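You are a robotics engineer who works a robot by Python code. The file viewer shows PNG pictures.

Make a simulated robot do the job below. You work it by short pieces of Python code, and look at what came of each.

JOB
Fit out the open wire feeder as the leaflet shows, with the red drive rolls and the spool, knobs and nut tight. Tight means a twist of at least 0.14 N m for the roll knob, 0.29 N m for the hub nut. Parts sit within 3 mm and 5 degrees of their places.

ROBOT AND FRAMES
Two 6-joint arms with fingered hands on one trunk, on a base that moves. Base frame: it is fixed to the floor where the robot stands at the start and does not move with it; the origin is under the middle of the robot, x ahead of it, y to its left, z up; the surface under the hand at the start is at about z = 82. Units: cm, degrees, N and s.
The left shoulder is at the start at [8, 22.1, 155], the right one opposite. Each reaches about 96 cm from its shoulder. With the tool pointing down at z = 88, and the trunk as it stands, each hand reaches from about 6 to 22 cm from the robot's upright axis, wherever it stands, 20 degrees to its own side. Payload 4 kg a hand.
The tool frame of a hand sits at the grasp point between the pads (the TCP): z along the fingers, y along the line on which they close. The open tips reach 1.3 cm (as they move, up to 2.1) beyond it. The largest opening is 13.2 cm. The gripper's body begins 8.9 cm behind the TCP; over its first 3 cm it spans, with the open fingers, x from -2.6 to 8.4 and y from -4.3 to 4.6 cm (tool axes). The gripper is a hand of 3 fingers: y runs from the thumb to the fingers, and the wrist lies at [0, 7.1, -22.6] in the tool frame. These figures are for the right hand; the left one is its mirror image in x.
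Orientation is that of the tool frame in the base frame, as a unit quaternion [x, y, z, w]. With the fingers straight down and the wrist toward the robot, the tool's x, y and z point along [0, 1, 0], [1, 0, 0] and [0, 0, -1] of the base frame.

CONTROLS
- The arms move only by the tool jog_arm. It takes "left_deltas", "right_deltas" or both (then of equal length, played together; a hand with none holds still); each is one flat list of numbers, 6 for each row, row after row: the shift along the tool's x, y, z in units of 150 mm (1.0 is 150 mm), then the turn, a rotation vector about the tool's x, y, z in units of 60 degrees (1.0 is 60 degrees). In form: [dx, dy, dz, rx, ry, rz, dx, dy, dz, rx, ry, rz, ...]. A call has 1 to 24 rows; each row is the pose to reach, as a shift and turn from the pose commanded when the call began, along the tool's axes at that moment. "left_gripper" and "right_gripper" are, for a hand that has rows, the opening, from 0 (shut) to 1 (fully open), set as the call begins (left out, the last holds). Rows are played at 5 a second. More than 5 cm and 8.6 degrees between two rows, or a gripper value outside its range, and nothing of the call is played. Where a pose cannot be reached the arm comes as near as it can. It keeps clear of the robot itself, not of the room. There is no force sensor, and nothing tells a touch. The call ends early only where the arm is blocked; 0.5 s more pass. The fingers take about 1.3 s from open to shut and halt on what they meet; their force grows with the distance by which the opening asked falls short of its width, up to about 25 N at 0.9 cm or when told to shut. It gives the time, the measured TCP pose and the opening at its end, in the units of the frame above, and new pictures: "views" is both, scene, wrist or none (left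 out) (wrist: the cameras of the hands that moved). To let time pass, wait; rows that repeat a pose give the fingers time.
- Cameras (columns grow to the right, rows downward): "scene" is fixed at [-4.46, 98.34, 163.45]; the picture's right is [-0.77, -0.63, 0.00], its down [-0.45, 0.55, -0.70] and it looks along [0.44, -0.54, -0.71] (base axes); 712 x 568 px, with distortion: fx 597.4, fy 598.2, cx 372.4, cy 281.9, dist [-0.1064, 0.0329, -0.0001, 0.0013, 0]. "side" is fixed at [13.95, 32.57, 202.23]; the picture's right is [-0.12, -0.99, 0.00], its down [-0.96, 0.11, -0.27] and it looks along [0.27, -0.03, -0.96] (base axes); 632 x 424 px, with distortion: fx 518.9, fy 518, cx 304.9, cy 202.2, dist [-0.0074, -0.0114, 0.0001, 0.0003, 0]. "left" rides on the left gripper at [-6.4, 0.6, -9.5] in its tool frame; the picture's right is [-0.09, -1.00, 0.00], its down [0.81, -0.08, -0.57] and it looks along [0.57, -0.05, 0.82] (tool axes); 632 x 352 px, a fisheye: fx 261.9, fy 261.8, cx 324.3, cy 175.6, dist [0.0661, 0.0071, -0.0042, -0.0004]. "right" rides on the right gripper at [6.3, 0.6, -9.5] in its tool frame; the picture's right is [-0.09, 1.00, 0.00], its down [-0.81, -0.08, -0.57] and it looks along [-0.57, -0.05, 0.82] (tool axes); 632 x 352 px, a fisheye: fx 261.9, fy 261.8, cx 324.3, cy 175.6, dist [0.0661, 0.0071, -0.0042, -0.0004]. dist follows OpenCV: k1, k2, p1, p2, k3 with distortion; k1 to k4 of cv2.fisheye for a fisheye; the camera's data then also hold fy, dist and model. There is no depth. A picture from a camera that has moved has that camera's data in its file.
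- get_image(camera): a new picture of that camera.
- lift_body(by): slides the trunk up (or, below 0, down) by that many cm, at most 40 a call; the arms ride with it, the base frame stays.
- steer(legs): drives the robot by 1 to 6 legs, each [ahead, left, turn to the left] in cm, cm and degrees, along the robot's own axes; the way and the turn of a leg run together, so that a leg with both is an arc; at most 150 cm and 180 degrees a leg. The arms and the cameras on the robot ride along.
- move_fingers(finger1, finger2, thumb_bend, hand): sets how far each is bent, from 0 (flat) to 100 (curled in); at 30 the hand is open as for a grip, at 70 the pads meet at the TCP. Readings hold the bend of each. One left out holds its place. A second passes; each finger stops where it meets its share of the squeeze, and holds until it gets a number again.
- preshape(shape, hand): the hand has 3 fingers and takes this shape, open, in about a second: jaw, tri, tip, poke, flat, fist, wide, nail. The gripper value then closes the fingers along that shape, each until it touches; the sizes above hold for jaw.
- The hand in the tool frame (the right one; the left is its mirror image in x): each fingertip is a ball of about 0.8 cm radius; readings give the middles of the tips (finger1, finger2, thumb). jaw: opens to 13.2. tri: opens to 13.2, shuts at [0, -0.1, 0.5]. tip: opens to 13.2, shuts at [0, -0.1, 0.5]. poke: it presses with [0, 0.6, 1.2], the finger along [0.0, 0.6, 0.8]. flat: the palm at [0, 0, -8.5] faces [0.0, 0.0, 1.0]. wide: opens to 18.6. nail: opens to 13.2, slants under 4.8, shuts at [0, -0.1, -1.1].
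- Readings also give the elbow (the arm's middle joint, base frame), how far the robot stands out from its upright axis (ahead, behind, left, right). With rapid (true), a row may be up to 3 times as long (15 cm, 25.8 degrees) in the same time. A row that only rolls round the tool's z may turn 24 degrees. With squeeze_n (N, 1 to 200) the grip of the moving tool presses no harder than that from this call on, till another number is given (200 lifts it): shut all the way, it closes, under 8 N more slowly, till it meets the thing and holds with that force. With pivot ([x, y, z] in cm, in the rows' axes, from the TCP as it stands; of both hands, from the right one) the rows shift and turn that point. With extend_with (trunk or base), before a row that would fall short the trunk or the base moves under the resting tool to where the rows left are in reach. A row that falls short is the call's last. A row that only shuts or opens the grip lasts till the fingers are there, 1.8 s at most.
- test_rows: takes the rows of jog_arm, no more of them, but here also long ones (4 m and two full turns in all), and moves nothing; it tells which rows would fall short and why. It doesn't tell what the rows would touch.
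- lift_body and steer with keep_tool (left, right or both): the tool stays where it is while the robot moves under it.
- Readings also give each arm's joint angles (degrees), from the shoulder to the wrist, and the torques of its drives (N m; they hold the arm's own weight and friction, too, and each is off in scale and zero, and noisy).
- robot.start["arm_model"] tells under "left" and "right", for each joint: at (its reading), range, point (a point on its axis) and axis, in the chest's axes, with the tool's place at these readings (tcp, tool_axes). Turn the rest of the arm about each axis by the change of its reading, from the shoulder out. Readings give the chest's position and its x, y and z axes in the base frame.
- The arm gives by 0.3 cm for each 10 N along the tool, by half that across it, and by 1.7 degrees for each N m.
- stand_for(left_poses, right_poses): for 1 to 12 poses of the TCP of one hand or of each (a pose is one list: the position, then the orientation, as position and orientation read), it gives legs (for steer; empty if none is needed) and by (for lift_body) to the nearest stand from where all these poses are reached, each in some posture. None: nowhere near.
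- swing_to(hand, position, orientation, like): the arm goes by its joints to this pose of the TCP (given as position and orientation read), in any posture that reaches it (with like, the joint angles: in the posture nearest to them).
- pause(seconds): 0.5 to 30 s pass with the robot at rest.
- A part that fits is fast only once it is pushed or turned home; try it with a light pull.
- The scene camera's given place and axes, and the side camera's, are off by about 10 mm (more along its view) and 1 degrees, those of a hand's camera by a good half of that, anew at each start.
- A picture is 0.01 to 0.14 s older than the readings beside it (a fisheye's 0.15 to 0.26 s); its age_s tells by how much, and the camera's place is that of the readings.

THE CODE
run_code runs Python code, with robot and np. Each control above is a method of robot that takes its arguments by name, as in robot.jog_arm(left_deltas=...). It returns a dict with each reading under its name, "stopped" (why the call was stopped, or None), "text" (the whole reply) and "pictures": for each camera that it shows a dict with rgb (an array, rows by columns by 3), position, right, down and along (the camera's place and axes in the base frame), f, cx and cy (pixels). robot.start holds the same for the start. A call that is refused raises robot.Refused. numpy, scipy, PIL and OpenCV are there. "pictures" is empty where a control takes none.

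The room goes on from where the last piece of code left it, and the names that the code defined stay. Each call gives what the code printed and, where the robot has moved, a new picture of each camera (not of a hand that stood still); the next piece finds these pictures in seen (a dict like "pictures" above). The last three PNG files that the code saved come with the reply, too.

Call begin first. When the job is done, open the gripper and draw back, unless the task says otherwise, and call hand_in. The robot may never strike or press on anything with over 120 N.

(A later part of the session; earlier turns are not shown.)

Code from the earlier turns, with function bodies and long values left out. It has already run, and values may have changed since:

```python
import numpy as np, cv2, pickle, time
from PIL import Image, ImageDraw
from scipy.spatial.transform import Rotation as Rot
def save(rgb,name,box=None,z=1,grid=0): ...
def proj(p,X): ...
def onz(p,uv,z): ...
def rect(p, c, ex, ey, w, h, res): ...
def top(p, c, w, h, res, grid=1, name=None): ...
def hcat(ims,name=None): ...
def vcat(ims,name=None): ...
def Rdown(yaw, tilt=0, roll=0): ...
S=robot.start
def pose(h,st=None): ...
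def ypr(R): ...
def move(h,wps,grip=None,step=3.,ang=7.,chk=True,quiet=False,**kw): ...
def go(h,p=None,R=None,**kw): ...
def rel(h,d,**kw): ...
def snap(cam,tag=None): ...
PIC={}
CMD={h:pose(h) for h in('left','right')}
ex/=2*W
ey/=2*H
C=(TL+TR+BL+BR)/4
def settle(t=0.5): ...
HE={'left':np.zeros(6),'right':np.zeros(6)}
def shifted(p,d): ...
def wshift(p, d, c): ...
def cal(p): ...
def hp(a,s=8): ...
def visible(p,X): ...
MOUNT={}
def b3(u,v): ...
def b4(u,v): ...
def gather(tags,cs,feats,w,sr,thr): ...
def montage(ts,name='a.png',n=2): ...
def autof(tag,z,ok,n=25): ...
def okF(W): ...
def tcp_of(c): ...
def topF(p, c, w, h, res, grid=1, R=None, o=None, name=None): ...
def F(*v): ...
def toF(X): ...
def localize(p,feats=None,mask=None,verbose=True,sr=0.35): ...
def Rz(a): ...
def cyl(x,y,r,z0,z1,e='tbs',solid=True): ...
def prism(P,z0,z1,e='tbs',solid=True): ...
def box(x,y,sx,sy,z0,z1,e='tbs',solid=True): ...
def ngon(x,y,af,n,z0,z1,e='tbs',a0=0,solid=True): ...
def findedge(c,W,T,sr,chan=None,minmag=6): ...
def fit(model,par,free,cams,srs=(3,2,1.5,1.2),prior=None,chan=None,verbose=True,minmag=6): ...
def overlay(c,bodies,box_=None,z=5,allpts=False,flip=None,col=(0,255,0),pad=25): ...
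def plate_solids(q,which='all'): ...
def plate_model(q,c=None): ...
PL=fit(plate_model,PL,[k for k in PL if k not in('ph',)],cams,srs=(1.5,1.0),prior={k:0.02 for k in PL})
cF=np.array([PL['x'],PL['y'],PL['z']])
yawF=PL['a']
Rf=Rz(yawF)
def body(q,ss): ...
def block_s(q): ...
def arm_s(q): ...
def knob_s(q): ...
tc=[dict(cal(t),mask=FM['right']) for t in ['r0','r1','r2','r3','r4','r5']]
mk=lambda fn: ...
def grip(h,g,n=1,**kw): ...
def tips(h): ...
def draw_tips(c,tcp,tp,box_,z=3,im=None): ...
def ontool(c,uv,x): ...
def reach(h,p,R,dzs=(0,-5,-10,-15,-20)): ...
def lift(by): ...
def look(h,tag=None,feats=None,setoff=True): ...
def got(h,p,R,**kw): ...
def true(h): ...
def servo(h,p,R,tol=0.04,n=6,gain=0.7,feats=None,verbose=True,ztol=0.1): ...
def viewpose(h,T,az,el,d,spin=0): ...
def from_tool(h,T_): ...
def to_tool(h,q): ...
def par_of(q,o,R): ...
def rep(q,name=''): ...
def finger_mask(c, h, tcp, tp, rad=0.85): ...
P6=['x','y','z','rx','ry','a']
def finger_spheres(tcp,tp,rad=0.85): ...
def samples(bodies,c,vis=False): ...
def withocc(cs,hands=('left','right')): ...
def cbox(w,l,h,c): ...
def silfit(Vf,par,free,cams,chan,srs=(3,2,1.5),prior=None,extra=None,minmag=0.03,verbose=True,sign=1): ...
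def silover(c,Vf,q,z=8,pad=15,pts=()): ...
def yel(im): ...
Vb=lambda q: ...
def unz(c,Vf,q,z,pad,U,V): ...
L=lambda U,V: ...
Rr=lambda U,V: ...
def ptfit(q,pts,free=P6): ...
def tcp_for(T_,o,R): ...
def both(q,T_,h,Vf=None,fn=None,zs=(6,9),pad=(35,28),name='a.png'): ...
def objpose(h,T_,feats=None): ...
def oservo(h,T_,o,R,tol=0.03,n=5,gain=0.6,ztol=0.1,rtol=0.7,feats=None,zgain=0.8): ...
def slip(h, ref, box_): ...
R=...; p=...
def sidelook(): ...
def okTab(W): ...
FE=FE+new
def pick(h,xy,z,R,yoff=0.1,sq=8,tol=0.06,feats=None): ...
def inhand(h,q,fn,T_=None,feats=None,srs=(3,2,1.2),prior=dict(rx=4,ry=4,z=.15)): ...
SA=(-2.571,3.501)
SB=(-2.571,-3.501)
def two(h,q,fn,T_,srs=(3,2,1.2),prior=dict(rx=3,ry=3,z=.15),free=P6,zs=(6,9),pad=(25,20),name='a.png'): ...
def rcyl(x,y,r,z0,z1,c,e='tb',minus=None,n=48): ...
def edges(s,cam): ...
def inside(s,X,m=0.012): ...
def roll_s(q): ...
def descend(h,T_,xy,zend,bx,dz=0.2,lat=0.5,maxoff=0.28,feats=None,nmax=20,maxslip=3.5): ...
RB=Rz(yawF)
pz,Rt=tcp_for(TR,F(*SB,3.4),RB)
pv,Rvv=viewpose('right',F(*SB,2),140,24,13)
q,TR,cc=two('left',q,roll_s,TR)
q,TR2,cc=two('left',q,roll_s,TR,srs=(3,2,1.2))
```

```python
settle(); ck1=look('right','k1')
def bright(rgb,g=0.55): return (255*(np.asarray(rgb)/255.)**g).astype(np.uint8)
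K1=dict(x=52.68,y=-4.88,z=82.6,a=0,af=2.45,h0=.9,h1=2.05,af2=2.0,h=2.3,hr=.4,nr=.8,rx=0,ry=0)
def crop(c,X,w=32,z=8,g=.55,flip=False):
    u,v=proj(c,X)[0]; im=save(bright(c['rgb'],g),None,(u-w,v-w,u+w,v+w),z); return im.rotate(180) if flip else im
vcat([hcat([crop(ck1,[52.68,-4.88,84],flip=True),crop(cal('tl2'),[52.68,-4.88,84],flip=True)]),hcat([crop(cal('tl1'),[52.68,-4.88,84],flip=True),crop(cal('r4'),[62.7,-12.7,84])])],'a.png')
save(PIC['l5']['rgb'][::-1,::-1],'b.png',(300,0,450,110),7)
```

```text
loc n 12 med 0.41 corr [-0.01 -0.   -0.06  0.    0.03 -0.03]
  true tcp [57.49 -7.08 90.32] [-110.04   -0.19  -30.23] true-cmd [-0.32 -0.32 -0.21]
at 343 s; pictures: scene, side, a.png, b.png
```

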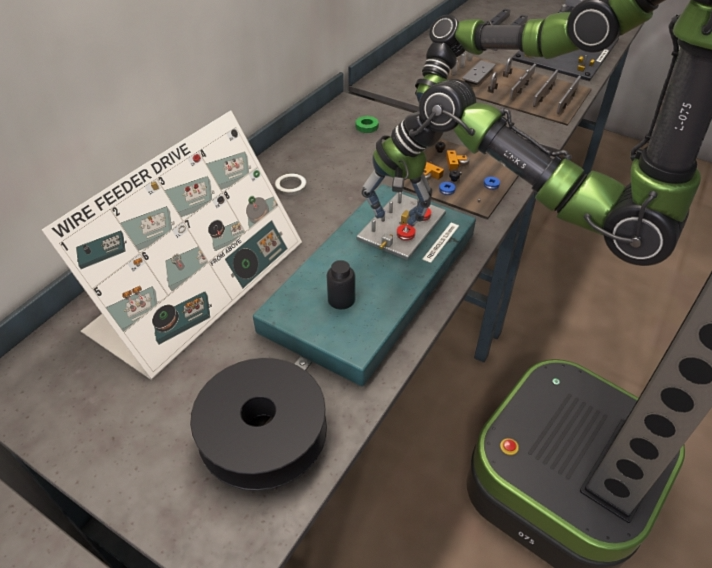

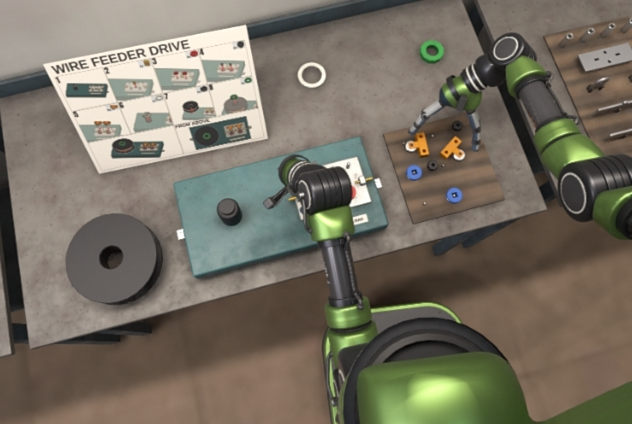

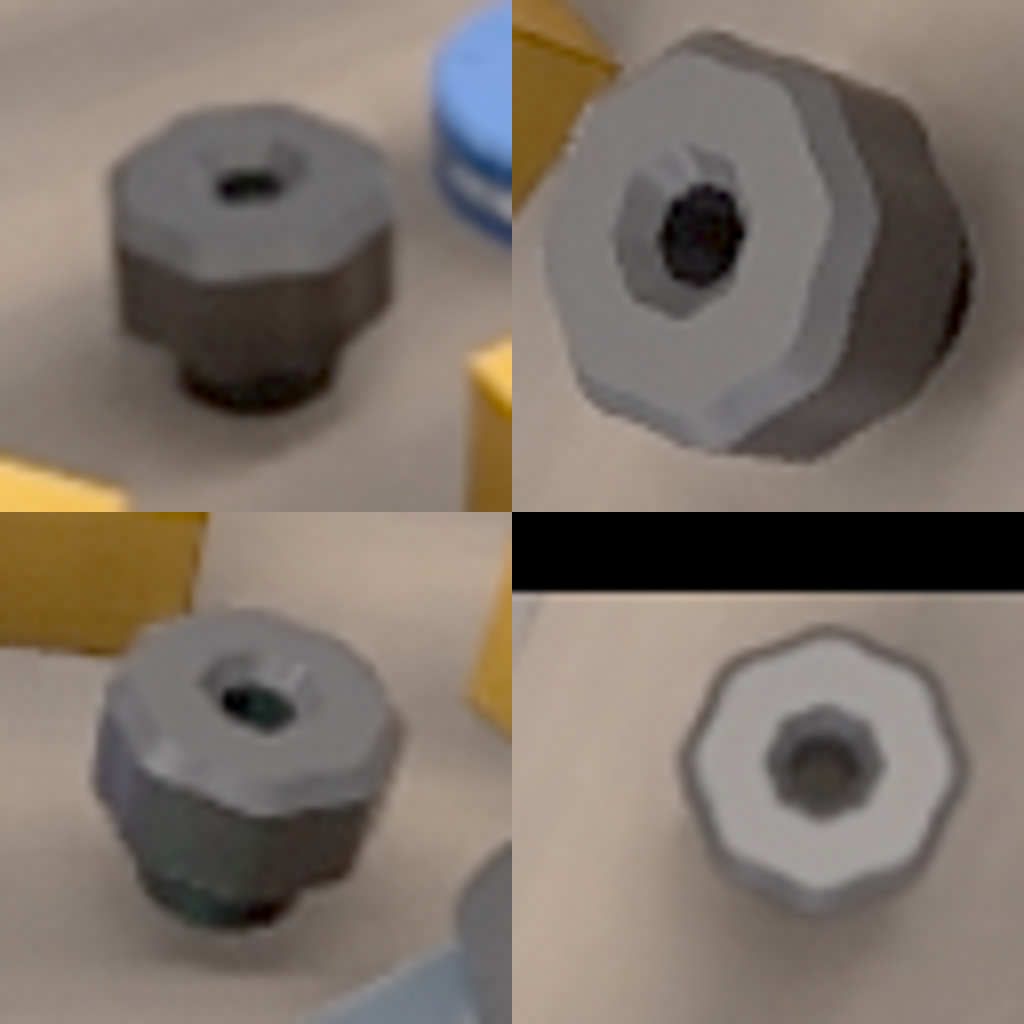

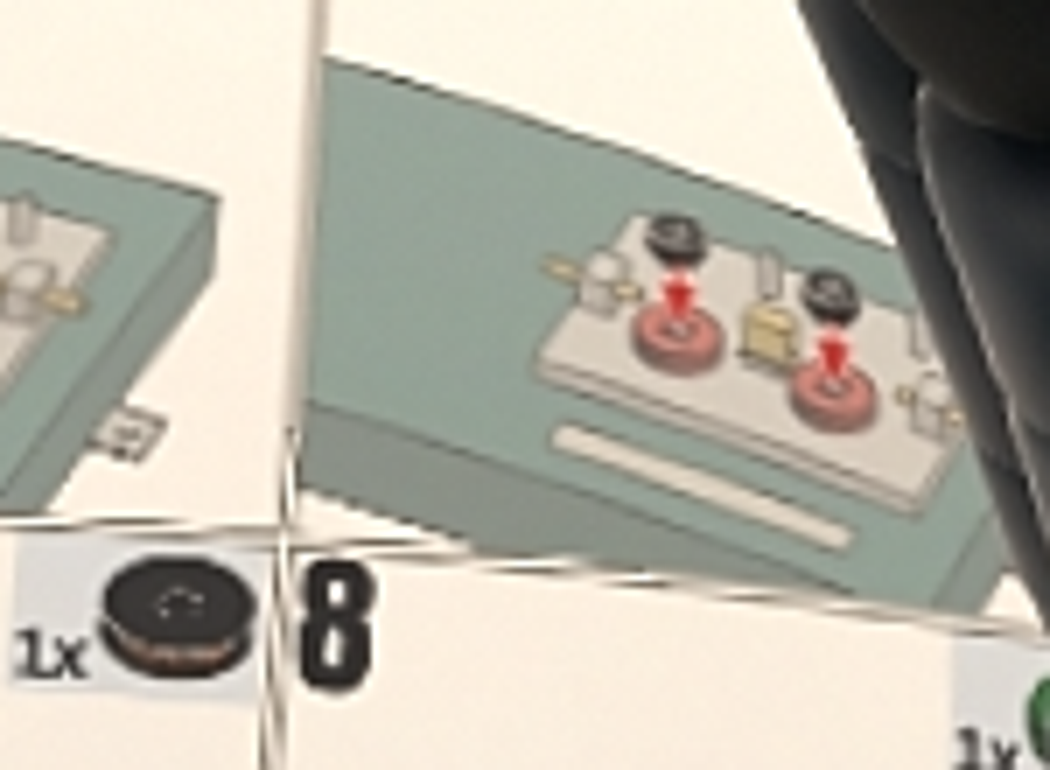

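```python
def knob_s(q):
    a=ngon(0,0,q['af'],8,q['h0'],q['h1'],'tbs'); a['n']=4
    b=ngon(0,0,q['af2'],8,q['h1'],q['h'],'t'); b['n']=4
    return [a,b,cyl(0,0,q['hr'],0,q['h'],'t',False),rcyl(0,0,q['nr'],0,q['h0']+.1,.05,'bs',n=32)]
def br(c): return dict(c,rgb=bright(c['rgb'],.6))
kc=[br(c) for c in tc+[ck1,cal('tl1'),cal('tl2')]]
kc[7]['mask']=None
for nm,(u,c0) in dict(K1=((b3(541,535)),cal('r1')),K2=(b3(826,126),cal('r1'))).items():
    X=onz(c0,u,84.88)[0]; best=None
    topF(br(cal('r4')),[0,0,0],4,4,100,R=np.eye(3),o=X,grid=0).save('a.png')
    for a0 in(0,15,30):
        q=fit(mk(knob_s),dict(K1,x=X[0],y=X[1],a=a0,hr=.5),['x','y','a'],kc[:7],srs=(2.5,1.5),verbose=False,minmag=4)
        print(nm,a0,q['x'],q['y'],q['a'])
    globals()[nm+'_']=q
K1_=fit(mk(knob_s),K1_,['x','y','a','af','af2','h0','h1','h','hr','nr'],kc[:7]+kc[8:],srs=(2.5,1.5,1.2),minmag=4,prior={k:.1 for k in K1 if k!='a'})
KD={k:K1_[k] for k in['af','af2','h0','h1','h','hr','nr']}
K2_=fit(mk(knob_s),dict(K2_,**KD),['x','y','a'],kc[:6],srs=(2.5,1.5,1.2),minmag=4)
vcat([hcat([overlay(kc[i],mk(knob_s)(K1_),z=8,pad=8) for i in(6,8,1)]),hcat([overlay(kc[i],mk(knob_s)(K2_),z=8,pad=8) for i in(0,4,3)])],'a.png')
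```

```text
K1 0 52.643703854682116 -4.8370908184749455 -3.29949388834372
K1 15 52.63958113006111 -4.8428063139408195 19.825275403603403
K1 30 52.64120939302366 -4.83893721313133 26.750392285490264
K2 0 62.29316086330096 -12.88863406072758 5.860470533143857
K2 15 62.29125025703971 -12.889189344364326 9.839000618737172
K2 30 62.29398673702992 -12.888801734402131 27.018974946954124
fit n 980 med 0.19 x=52.652(0.002) y=-4.845(0.002) a=25.233(0.376) af=2.437(0.005) af2=2.090(0.006) h0=1.097(0.014) h1=2.067(0.007) h=2.303(0.006) hr=0.487(0.004) nr=0.686(0.008)
fit n 580 med 0.29 x=62.294(0.003) y=-12.886(0.004) a=18.177(0.528)
at 343 s; pictures: a.png
```

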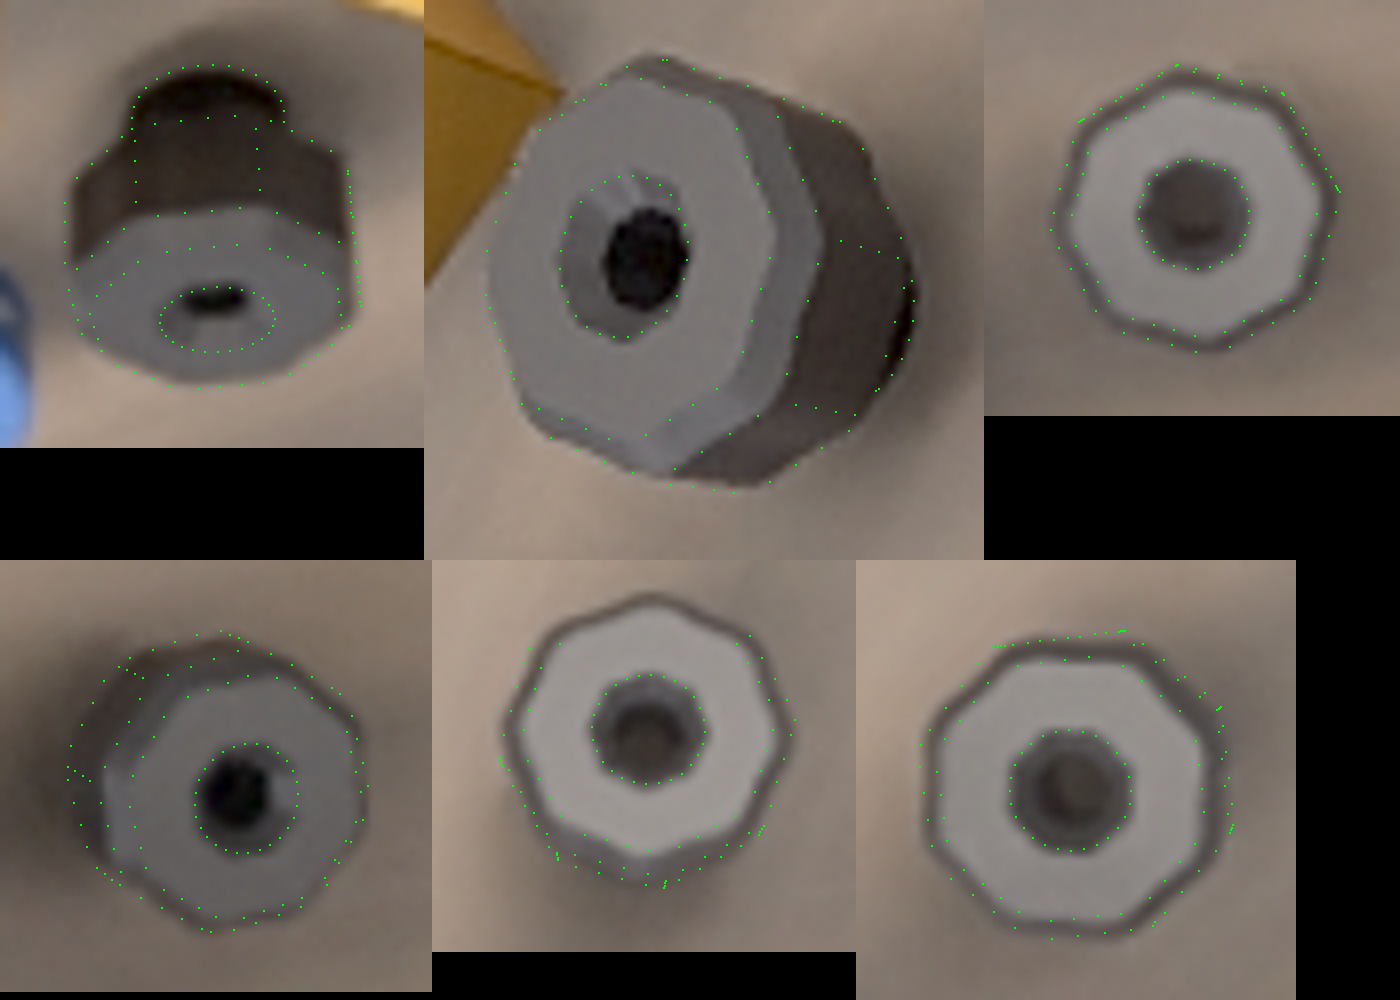

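```python
def fit_knob(q,cams,free=('x','y','a'),prior=None,starts=(0,11,22,34),verbose=True):
    best=None
    for a0 in starts:
        k=fit(mk(knob_s),dict(q,a=q['a']+a0),list(free),cams,srs=(2.5,2,1.5,1.5),minmag=4,verbose=False,prior=prior)
        sc_=0
        for c in cams:
            W,T,ok=samples(mk(knob_s)(k),c,True); e,n,g,mag=findedge(c,W[ok],T[ok],1.5,None,4); d=np.abs(((proj(c,W[ok])-e)*n).sum(1)); sc_+=(g*np.minimum(mag,25)*np.exp(-(d/.5)**2)).sum()
        if best is None or sc_>best[0]: best=(sc_,k)
    return fit(mk(knob_s),best[1],list(free),cams,srs=(1.5,1.2,1.2),minmag=4,verbose=verbose,prior=prior)
K1_=fit_knob(K1_,kc[:7]); K2_=fit_knob(K2_,kc[:6])
yk=K1_['a']-225; reach('left',[K1_['x'],K1_['y'],84.7],Rdown(yk),(0,))
move('right',[([57,-9,100],Rdown(-115,0,-10)),([50,-46,108],Rdown(-125,0,10))])
move('left',[([48,8,97],Rdown(-165)),([52,-3,93],Rdown(-190)),([K1_['x'],K1_['y'],87.2],Rdown(yk))],grip=.225); settle(); tips('left')
c=look('left','tl3'); PIC['last_left']=PIC['tl3']
def footprint(c,p,R,tp,z,w=12,name='a.png',res=80):
    im=top(c,[p[0],p[1],z],w,w,res); d=ImageDraw.Draw(im)
    for t in tp:
        for off,r in((0,.8),(.45,.45)):
            X=p+R@(np.array(t)+[0,np.sign(t[1])*off,0]); U=(p[1]+w/2-X[1])*res; V=(p[0]+w/2-X[0])*res; d.ellipse([U-r*res,V-r*res,U+r*res,V+r*res],outline=(0,255,0))
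    im.save(name)
footprint(br(cal('r1')),np.array([K1_['x'],K1_['y'],84.7]),Rdown(yk),S['left_fingertips'],83.9)
```

```text
fit n 850 med 0.18 x=52.650(0.003) y=-4.841(0.003) a=25.268(0.440)
fit n 607 med 0.18 x=62.291(0.003) y=-12.882(0.003) a=53.146(0.410)
left [52.6 -4.8 84.7] 160.0 0:[-33, 12, 72, -11, -46, -162]
right t348.1 p [ 50.   -46.46 107.89] ypr [-125.05   -0.01    9.87] w 13.13 | meas-cmd [ 0.   -0.46 -0.11] [ 0.07  0.11 -0.05] q [38.9, 15.5, 0.0, 107.8, 43.7, -109.7, 103.0]
left t352.4 p [52.54 -4.84 87.49] ypr [160.37   0.16  -0.03] w 2.9 | meas-cmd [-0.11  0.    0.29] [-0.03 -0.16  0.1 ] q [-33.0, 10.5, 0.0, 79.9, -11.0, -51.4, -162.9]
left jaw w 2.9 bend [61.0, 61.0, 61.0] tips [[-1.24, 2.28, 0.43], [1.14, 2.3, 0.53], [0.03, -2.38, 0.34]]
loc n 12 med 0.28 corr [ 0.02 -0.04  0.05 -0.03 -0.1  -0.  ]
  true tcp [52.52 -4.77 87.5 ] [160.32   0.28   0.07] true-cmd [-0.13  0.07  0.3 ]
at 353 s; pictures: scene, right, left, side, a.png
```

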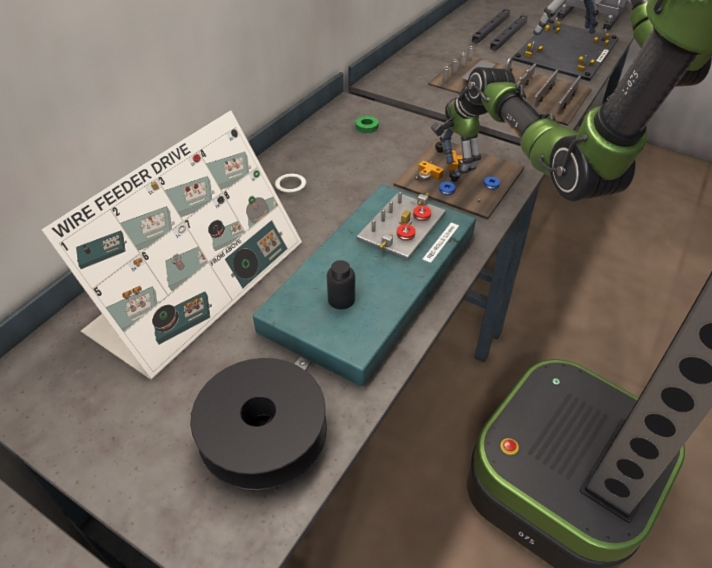

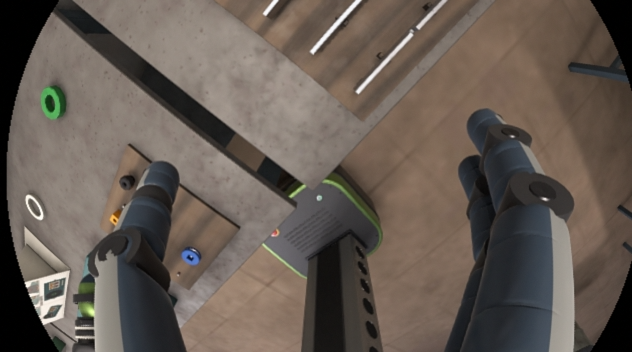

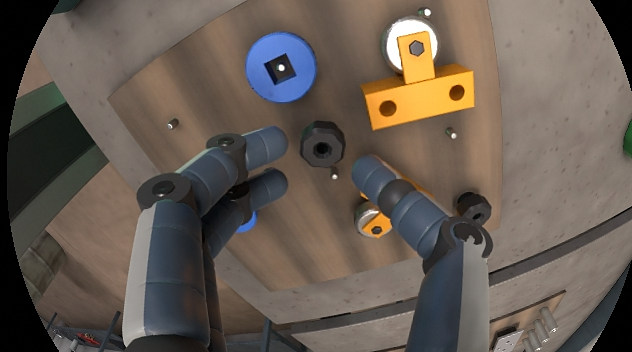

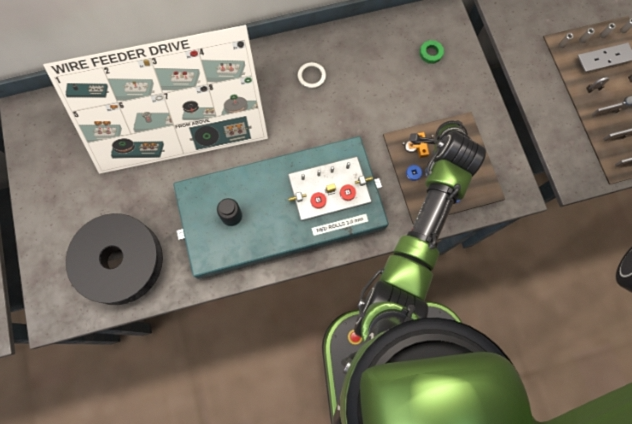

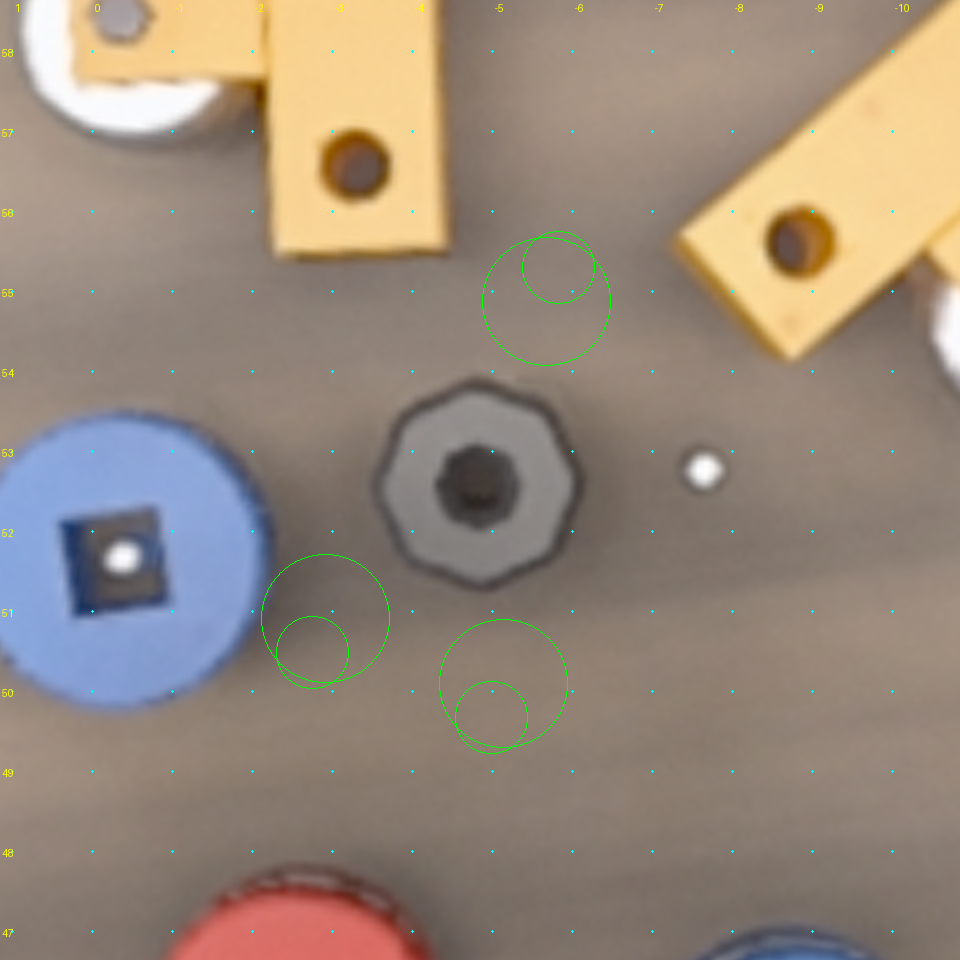

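```python
FE=[f for f in FE if np.hypot(f[1][0]-61.15,f[1][1]+7.78)>.5 and abs(f[1][2]-82.29)>.02]
c=look('left','tl3'); PIC['last_left']=PIC['tl3']
cc=withocc([br(c)],['left']); q=fit(mk(knob_s),K1_,['x','y','a'],cc,srs=(2.5,1.5,1.2),minmag=4)
fl=[('tl3',X) for t,X in FE if X[1]<7 and X[2]<85]+[('tl3',onz(c,u,82.54)[0]) for u in[(173,122),(449,131)]]
pick('left',(q['x'],q['y']),84.8,Rdown(yk),yoff=.14,sq=7,feats=fl)
def inhandk(h,q,T_=None,feats=None):
    c=look(h,feats=feats); cc=withocc([br(c)],[h])
    if T_ is not None: q=par_of(q,*from_tool(h,T_))
    q=fit(mk(knob_s),q,P6,cc,srs=(3,2,1.5,1.2),prior=dict(rx=4,ry=4,z=.1),minmag=4); T_=to_tool(h,q); print('  in tool',T_[0],'axis',T_[1][:,2].round(3))
    return q,T_,cc
q,TK,cc=inhandk('left',q,feats=fl)
rel('left',[0,0,3],step=.6); settle(); tips('left')
q,TK,cc=inhandk('left',q,TK,feats=fl)
overlay(cc[0],mk(knob_s)(q),z=8,pad=25).save('a.png')
```

```text
loc n 11 med 0.21 corr [ 0.02 -0.04  0.05 -0.03 -0.11 -0.  ]
  true tcp [52.52 -4.77 87.5 ] [160.32   0.29   0.07] true-cmd [-0.13  0.07  0.3 ]
fit n 118 med 0.23 x=52.644(0.005) y=-4.851(0.006) a=25.528(0.848)
  os 0 err(F) [-0.2  -0.1  -0.15] [-0.33 -0.13 -0.02]
  os 1 err(F) [-0.1   0.04 -0.04] [-0.35 -0.1  -0.  ]
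  os 0 err(F) [-0.1   0.04 -0.34] [-0.35 -0.1  -0.01]
  os 1 err(F) [-0.05  0.12 -0.06] [-0.36 -0.1  -0.01]
  os 2 err(F) [-0.03  0.05  0.02] [-0.34 -0.12 -0.03]
left jaw w 1.81 bend [65.0, 64.0, 65.0] tips [[-1.15, 1.66, 0.49], [1.22, 1.62, 0.49], [-0.01, -1.66, 0.41]]
loc n 17 med 0.16 corr [-0.08 -0.   -0.07 -0.05 -0.12 -0.01]
  true tcp [52.81 -4.94 84.78] [160.29  -0.25  -0.24] true-cmd [0.16 0.05 0.22]
fit n 111 med 0.21 x=52.605(0.023) y=-4.714(0.027) z=82.821(0.034) rx=0.311(0.550) ry=-0.470(0.463) a=26.602(0.805)
  in tool [-0.14  0.26  1.96] axis [ 0.01  0.01 -1.  ]
left t361.4 p [52.78 -4.94 87.58] ypr [160.37  -0.47  -0.33] w 1.81 | meas-cmd [0.13 0.05 0.02] [0.3  0.08 0.15] q [-33.0, 11.3, 0.0, 79.2, -11.1, -52.1, -163.0]
left jaw w 1.81 bend [65.0, 64.0, 65.0] tips [[-1.15, 1.66, 0.49], [1.22, 1.62, 0.49], [-0.01, -1.66, 0.41]]
loc n 16 med 0.13 corr [-0.01 -0.01 -0.06 -0.12 -0.14  0.08]
  true tcp [52.78 -4.96 87.66] [160.29  -0.3   -0.22] true-cmd [0.13 0.03 0.1 ]
fit n 108 med 0.22 x=52.581(0.025) y=-4.736(0.025) z=85.703(0.033) rx=0.220(0.591) ry=-0.683(0.493) a=26.724(0.878)
  in tool [-0.13  0.25  1.96] axis [ 0.01  0.01 -1.  ]
at 362 s; pictures: scene, left, side, a.png
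```

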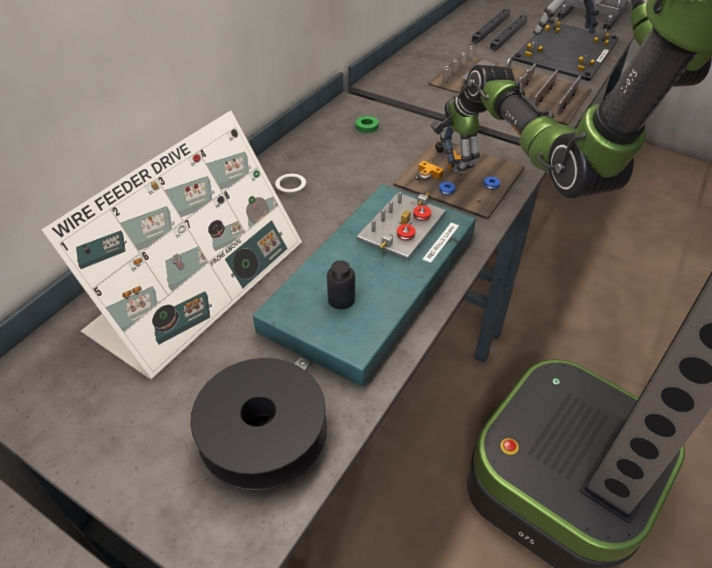

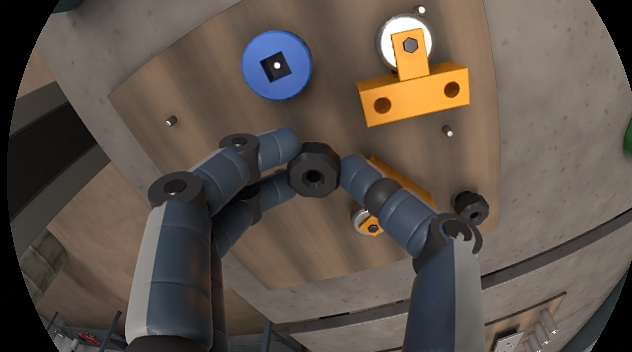

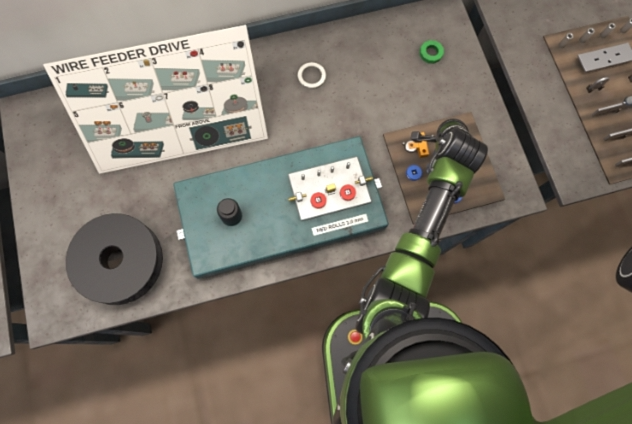

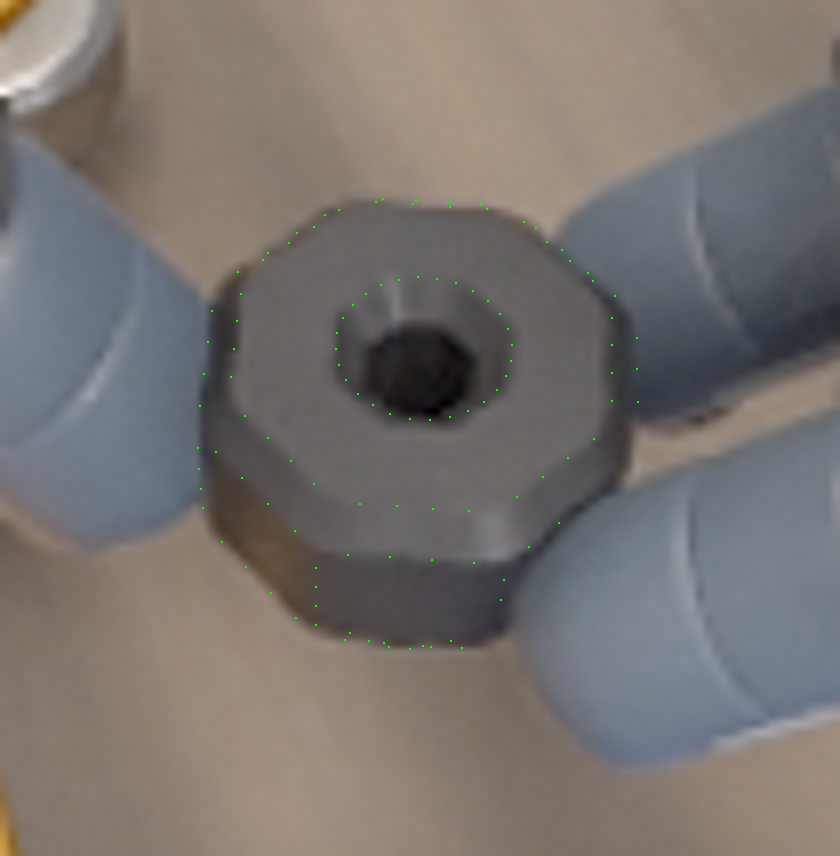

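```python
move('left',[([52,-3,94],Rdown(-190)),([48,8,97.5],Rdown(-160)),(F(*SA,7.5),Rdown(-122))],step=2.5,ang=7)
settle(); look('left'); got('left',F(*SA,5.6),Rdown(-122),step=1)
pv,Rvv=viewpose('right',F(*SA,3),152,17,13); reach('right',pv,Rvv,(0,))
move('right',[([56,-22,104],Rdown(-118,0,0)),(pv+[3,-8,4],Rvv),(pv,Rvv)],grip=0.7); settle()
def twok(h,q,T_,zs=(8,12),pad=(15,18),srs=(4,3,2,1.5,1.2),name='a.png',free=P6,prior=dict(rx=3,ry=3,z=.2)):
    o='right' if h=='left' else 'left'
    c1=look(h); c2=look(o); cc=withocc([br(c1),br(c2)]); q=par_of(q,*from_tool(h,T_)); rep(q,'before')
    q=fit(mk(knob_s),q,free,cc,srs=srs,prior=prior,minmag=4); rep(q,'after '); T2=to_tool(h,q); print('  in tool',T2[0],'axis',T2[1][:,2].round(3))
    hcat([overlay(c,mk(knob_s)(q),z=z,pad=p_,flip=True) for c,z,p_ in zip(cc,zs,pad)],name)
    return q,T2,cc
TK=(np.array([0,0.25,2.17]),TK[1])
q,TK2,cc=twok('left',q,TK)
```

```text
left t365.5 p [45.91 24.43 95.86] ypr [-122.05   -0.44    0.13] w 1.87 | meas-cmd [0.18 0.3  0.27] [-0.44  0.13 -0.05] q [-5.8, -5.2, 0.0, 112.2, -35.0, -87.3, -120.7]
loc n 49 med 0.08 corr [ 0.08  0.18  0.07  0.01 -0.04  0.08]
  true tcp [45.99 24.48 95.85] [-121.96   -0.24    0.17] true-cmd [0.26 0.35 0.26]
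left t367.2 p [45.74 24.08 93.61] ypr [-121.91    0.28    0.16] w 1.87 | meas-cmd [0.27 0.3  0.18] [-0.14 -0.3   0.13] q [-6.9, -6.3, 0.0, 109.3, -36.0, -84.4, -117.4]
right [56.7 18.3 94.9] -118.0 0:-
IK trouble row 21 of 24 [58.2  14.29 96.89] [-118.    0.  -38.] [-21.83  55.27   0.    12.09  57.98 -64.93 129.16] err 0.61
Traceback (most recent call last):
  File "code61", line 4, in <module>
    move('right',[([56,-22,104],Rdown(-118,0,0)),(pv+[3,-8,4],Rvv),(pv,Rvv)],grip=0.7); settle()
    ~~~~^^^^^^^^^^^^^^^^^^^^^^^^^^^^^^^^^^^^^^^^^^^^^^^^^^^^^^^^^^^^^^^^^^^^^^^^^^^^^^
RuntimeError: ik
at 367 s; pictures: scene, left, side
```

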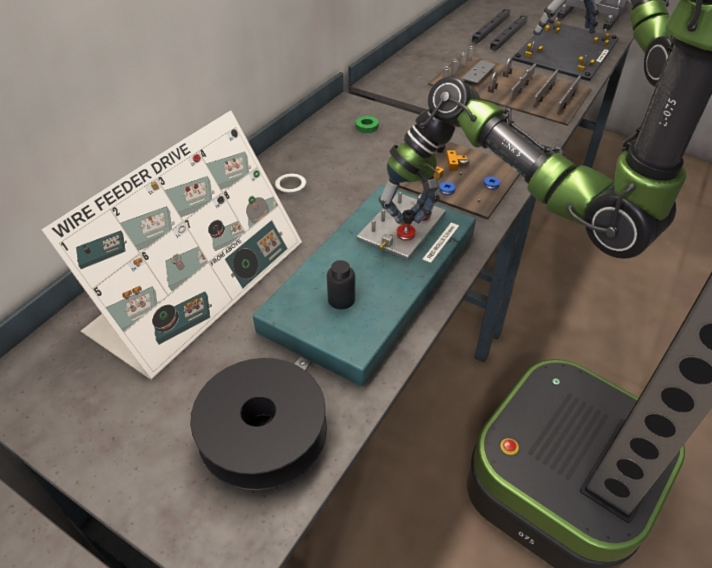

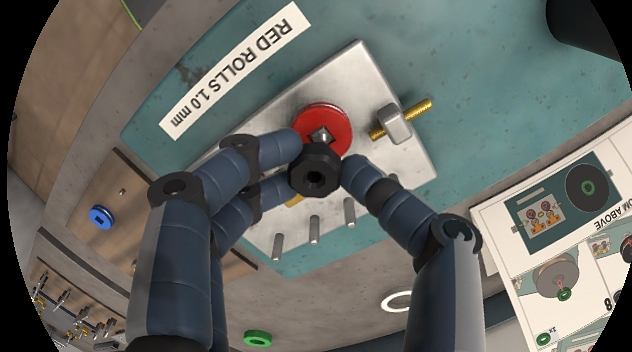

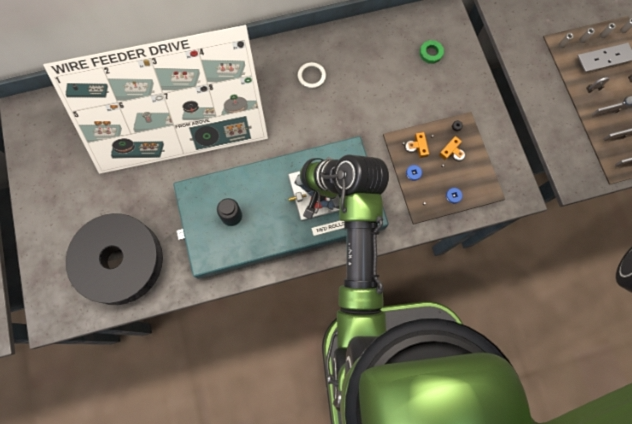

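```python
def viewpose2(h,T,az,el,D,el_axis):
    # camera at distance D and elevation el from T, optical axis pitched el_axis
    p,R=viewpose(h,T,az,el,0); al=(np.array(T)-viewpose(h,T,az,el,1)[0]); cam=np.array(T)-al*D
    R=viewpose(h,T,az,el_axis,0)[1]; return cam-R@MOUNT[h][0],R
for az in(152,146,140):
  for ea in(25,30):
    pv,Rvv=viewpose2('right',F(*SA,3),az,19,24,ea); reach('right',pv,Rvv,(0,))
pv,Rvv=viewpose2('right',F(*SA,3),146,19,24,27)
move('right',[([56,-22,104],Rdown(-118,0,0)),(pv+[1,-8,5],Rvv),(pv,Rvv)],grip=0.7); settle()
def twok(h,q,T_,zs=(8,12),pad=(15,18),srs=(4,3,2,1.5,1.2),name='a.png',free=P6,prior=dict(rx=3,ry=3,z=.2)):
    o='right' if h=='left' else 'left'
    c1=look(h); c2=look(o); cc=withocc([br(c1),br(c2)]); q=par_of(q,*from_tool(h,T_)); rep(q,'before')
    q=fit(mk(knob_s),q,free,cc,srs=srs,prior=prior,minmag=4); rep(q,'after '); T2=to_tool(h,q); print('  in tool',T2[0],'axis',T2[1][:,2].round(3))
    hcat([overlay(c,mk(knob_s)(q),z=z,pad=p_,flip=True) for c,z,p_ in zip(cc,zs,pad)],name)
    return q,T2,cc
TK=(np.array([0,0.25,2.17]),TK[1])
q,TK2,cc=twok('left',q,TK)
```

```text
right [57.  18.8 93.9] -118.0 0:-
right [57.4 18.6 93. ] -118.0 0:-
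right [56.4 17.7 93.9] -124.0 0:[-27, 43, 34, 49, -59, 142]
right [56.8 17.4 93. ] -124.0 0:[-28, 41, 38, 44, -57, 144]
right [55.7 16.6 93.9] -130.0 0:[-27, 35, 48, 45, -59, 152]
right [56.  16.3 93. ] -130.0 0:[-28, 34, 50, 40, -57, 153]
right t373.1 p [56.64 17.03 93.55] ypr [-124.     -0.15  -27.79] w 9.16 | meas-cmd [ 0.1  -0.53  0.04] [-0.24 -0.09  0.  ] q [-27.3, 39.2, 0.0, 41.0, 45.8, -59.8, 144.9]
loc n 52 med 0.10 corr [ 0.03 -0.13 -0.02 -0.02  0.04  0.03]
  true tcp [45.72 24.11 93.55] [-121.95    0.19    0.25] true-cmd [0.25 0.33 0.12]
localize: too few 0
  true tcp [56.71 17.   93.48] [-124.07   -0.12  -27.77] true-cmd [ 0.17 -0.56 -0.03]
before in F: pos [-2.73  3.29  3.29] rx,ry,yaw [-0.46 -0.67 95.95]
fit n 220 med 0.31 x=45.542(0.016) y=24.039(0.015) z=91.555(0.008) rx=-0.401(0.384) ry=-1.407(0.358) a=105.491(0.613)
after  in F: pos [-2.77  3.44  3.47] rx,ry,yaw [-0.4  -1.41 96.95]
  in tool [-0.12  0.16  1.99] axis [ 0.02  0.02 -1.  ]
at 374 s; pictures: scene, right, side, a.png
```

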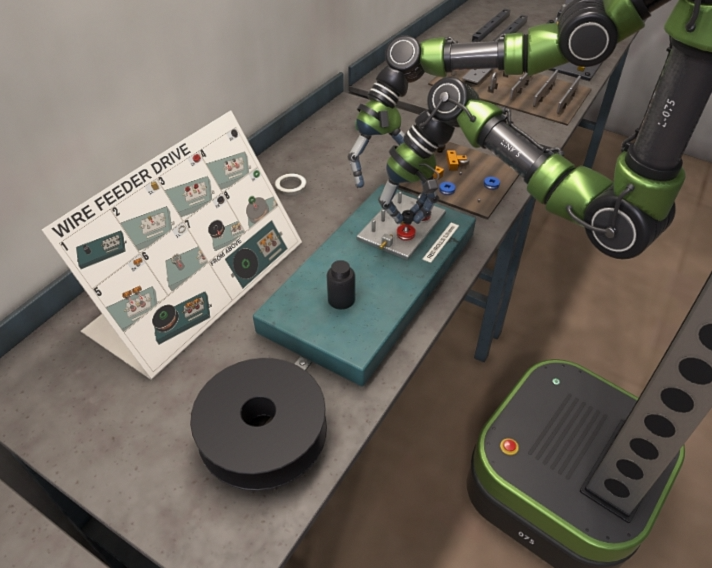

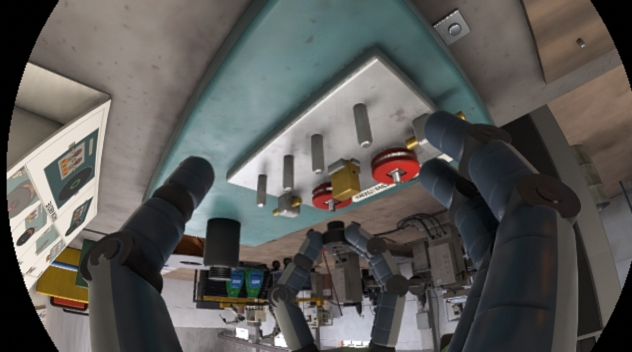

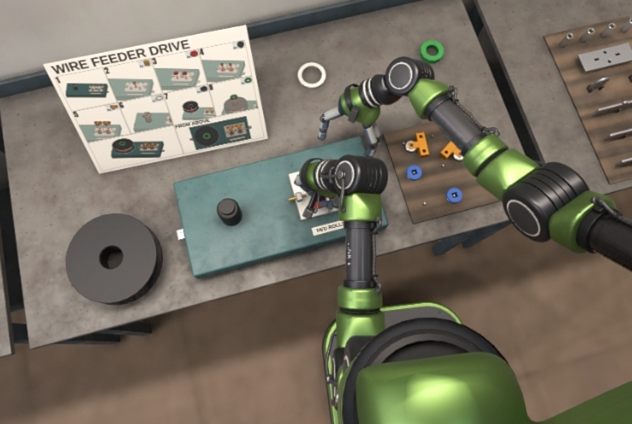

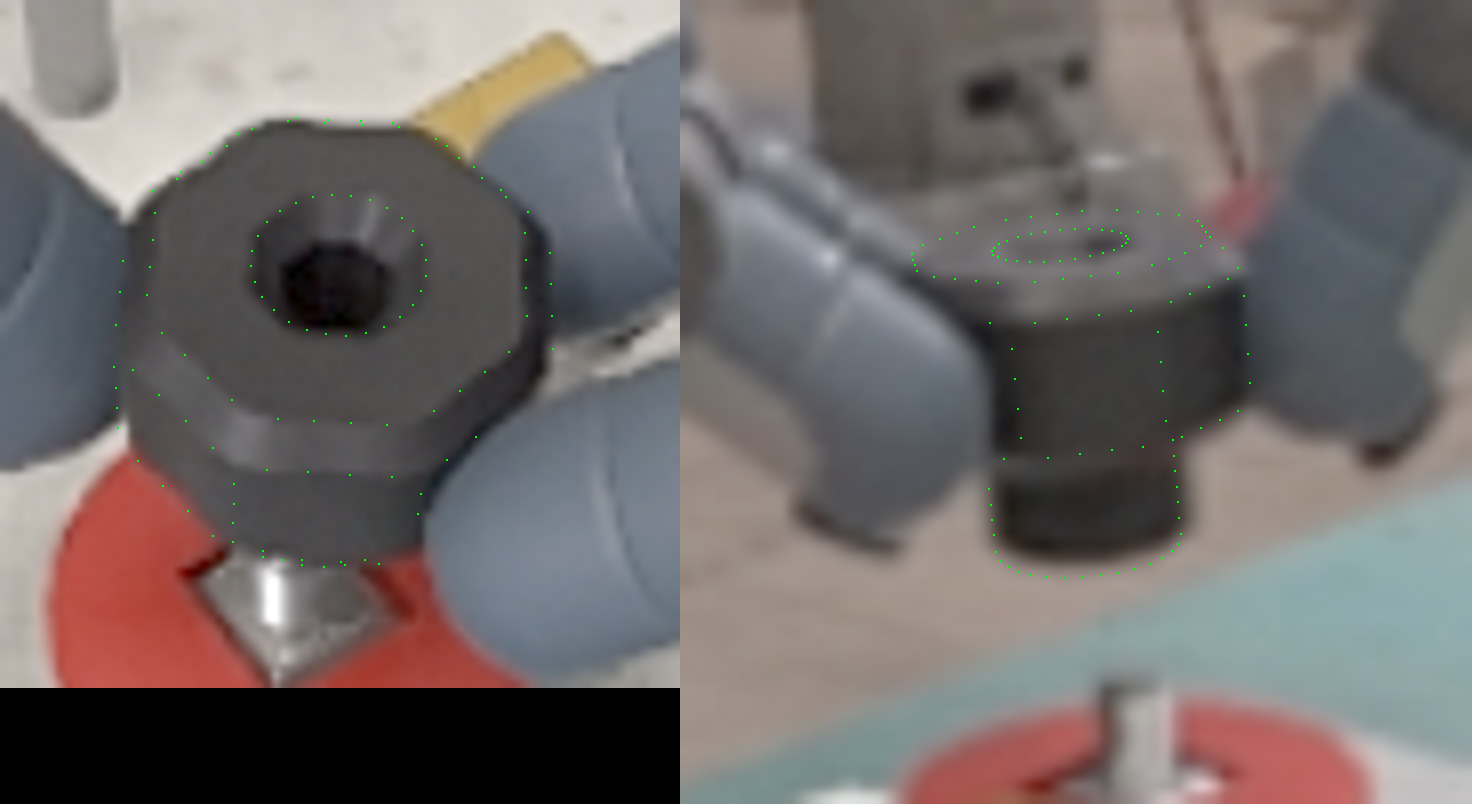

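```python
PLACED=[]
def static_bodies():
    ss=[s for s in plate_solids(PL) if (s['k']=='c' and s['c'][0]>3) or (s['k']=='p' and (s['e']=='' or s.get('n')==25))]
    ss+=[box(-.65,0,1.18,1.96,-.08,2.64,'')]
    B=[(cF,Rf,ss)]
    for xy in(SA,SB): B.append((F(*xy,.41),Rf,[rcyl(0,0,1.83,0,1.19,.11,'tb')]))
    return B+PLACED
def loc_edges(p,occ=None,verbose=True):
    c0=shifted({k:v for k,v in p.items() if k!='fit'},HE[p['cam']]); o=p['tcp'][0]; SBs=static_bodies()
    if occ is not None: c0['occ']=occ
    ks=['d%d'%i for i in range(6)]
    def model(q,c=None):
        d=np.array([q[k] for k in ks]); Q=Rot.from_rotvec(np.radians(d[3:])).as_matrix()
        return [(o+Q.T@(a-o-d[:3]),Q.T@R,ss) for a,R,ss in SBs]
    q=fit(model,{k:0. for k in ks},ks,[c0],srs=(2.5,1.5,1.2),prior=dict(zip(ks,[.04,.04,.04,.05,.05,.05])),verbose=verbose)
    c=wshift(c0,np.array([q[k] for k in ks]),o); c.pop('occ',None); p['fit']=c; return c
def vlook(h,tag=None):
    p=snap(h,'last_'+h); p['cmd']=CMD[h]
    O=np.vstack([finger_spheres(pose(k),S[k+'_fingertips'],.95) for k in CMD])
    c=loc_edges(p,O)
    if tag: PIC[tag]=p
    return c
def twok(h,q,T_,zs=(8,12),pad=(15,18),srs=(4,3,2,1.5,1.2),name='a.png',free=P6,prior=dict(rx=3,ry=3,z=.2)):
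    o='right' if h=='left' else 'left'
    c1=look(h); c2=vlook(o); cc=withocc([br(c1),br(c2)]); q=par_of(q,*from_tool(h,T_)); rep(q,'before')
    q=fit(mk(knob_s),q,free,cc,srs=srs,prior=prior,minmag=4); rep(q,'after '); T2=to_tool(h,q); print('  in tool',T2[0],'axis',T2[1][:,2].round(3))
    hcat([overlay(c,mk(knob_s)(q),z=z,pad=p_,flip=True) for c,z,p_ in zip(cc,zs,pad)],name)
    return q,T2,cc
q.update(h=2.2,h1=1.97,h0=1.0)
q,TK2,cc=twok('left',q,(TK2[0]-[0,0,.1],TK2[1]),free=P6+['af','af2','h0','h1','h','nr'],prior=dict(rx=3,ry=3,z=.2,af=.05,af2=.05,h0=.05,h1=.05,h=.05,nr=.05))
overlay(cc[1],static_bodies(),z=4,flip=True,pad=10).save('b.png')
```

```text
loc n 52 med 0.12 corr [ 0.03 -0.13 -0.03 -0.01  0.04  0.03]
  true tcp [45.72 24.11 93.55] [-121.95    0.19    0.25] true-cmd [0.25 0.33 0.12]
fit n 371 med 0.25 d0=-0.162(0.017) d1=-0.021(0.009) d2=-0.165(0.016) d3=0.235(0.062) d4=0.198(0.078) d5=-0.400(0.070)
before in F: pos [-2.77  3.44  3.57] rx,ry,yaw [-0.4  -1.41 96.95]
fit n 218 med 0.17 x=45.609(0.017) y=24.004(0.013) z=91.619(0.013) rx=-0.929(0.401) ry=-1.092(0.391) a=105.375(0.601) af=2.437(0.011) af2=2.094(0.014) h0=0.958(0.028) h1=1.937(0.018) h=2.163(0.016) nr=0.710(0.012)
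after  in F: pos [-2.71  3.39  3.53] rx,ry,yaw [-0.93 -1.09 96.83]
  in tool [-0.04  0.15  1.93] axis [ 0.01  0.02 -1.  ]
at 374 s; pictures: a.png, b.png
```

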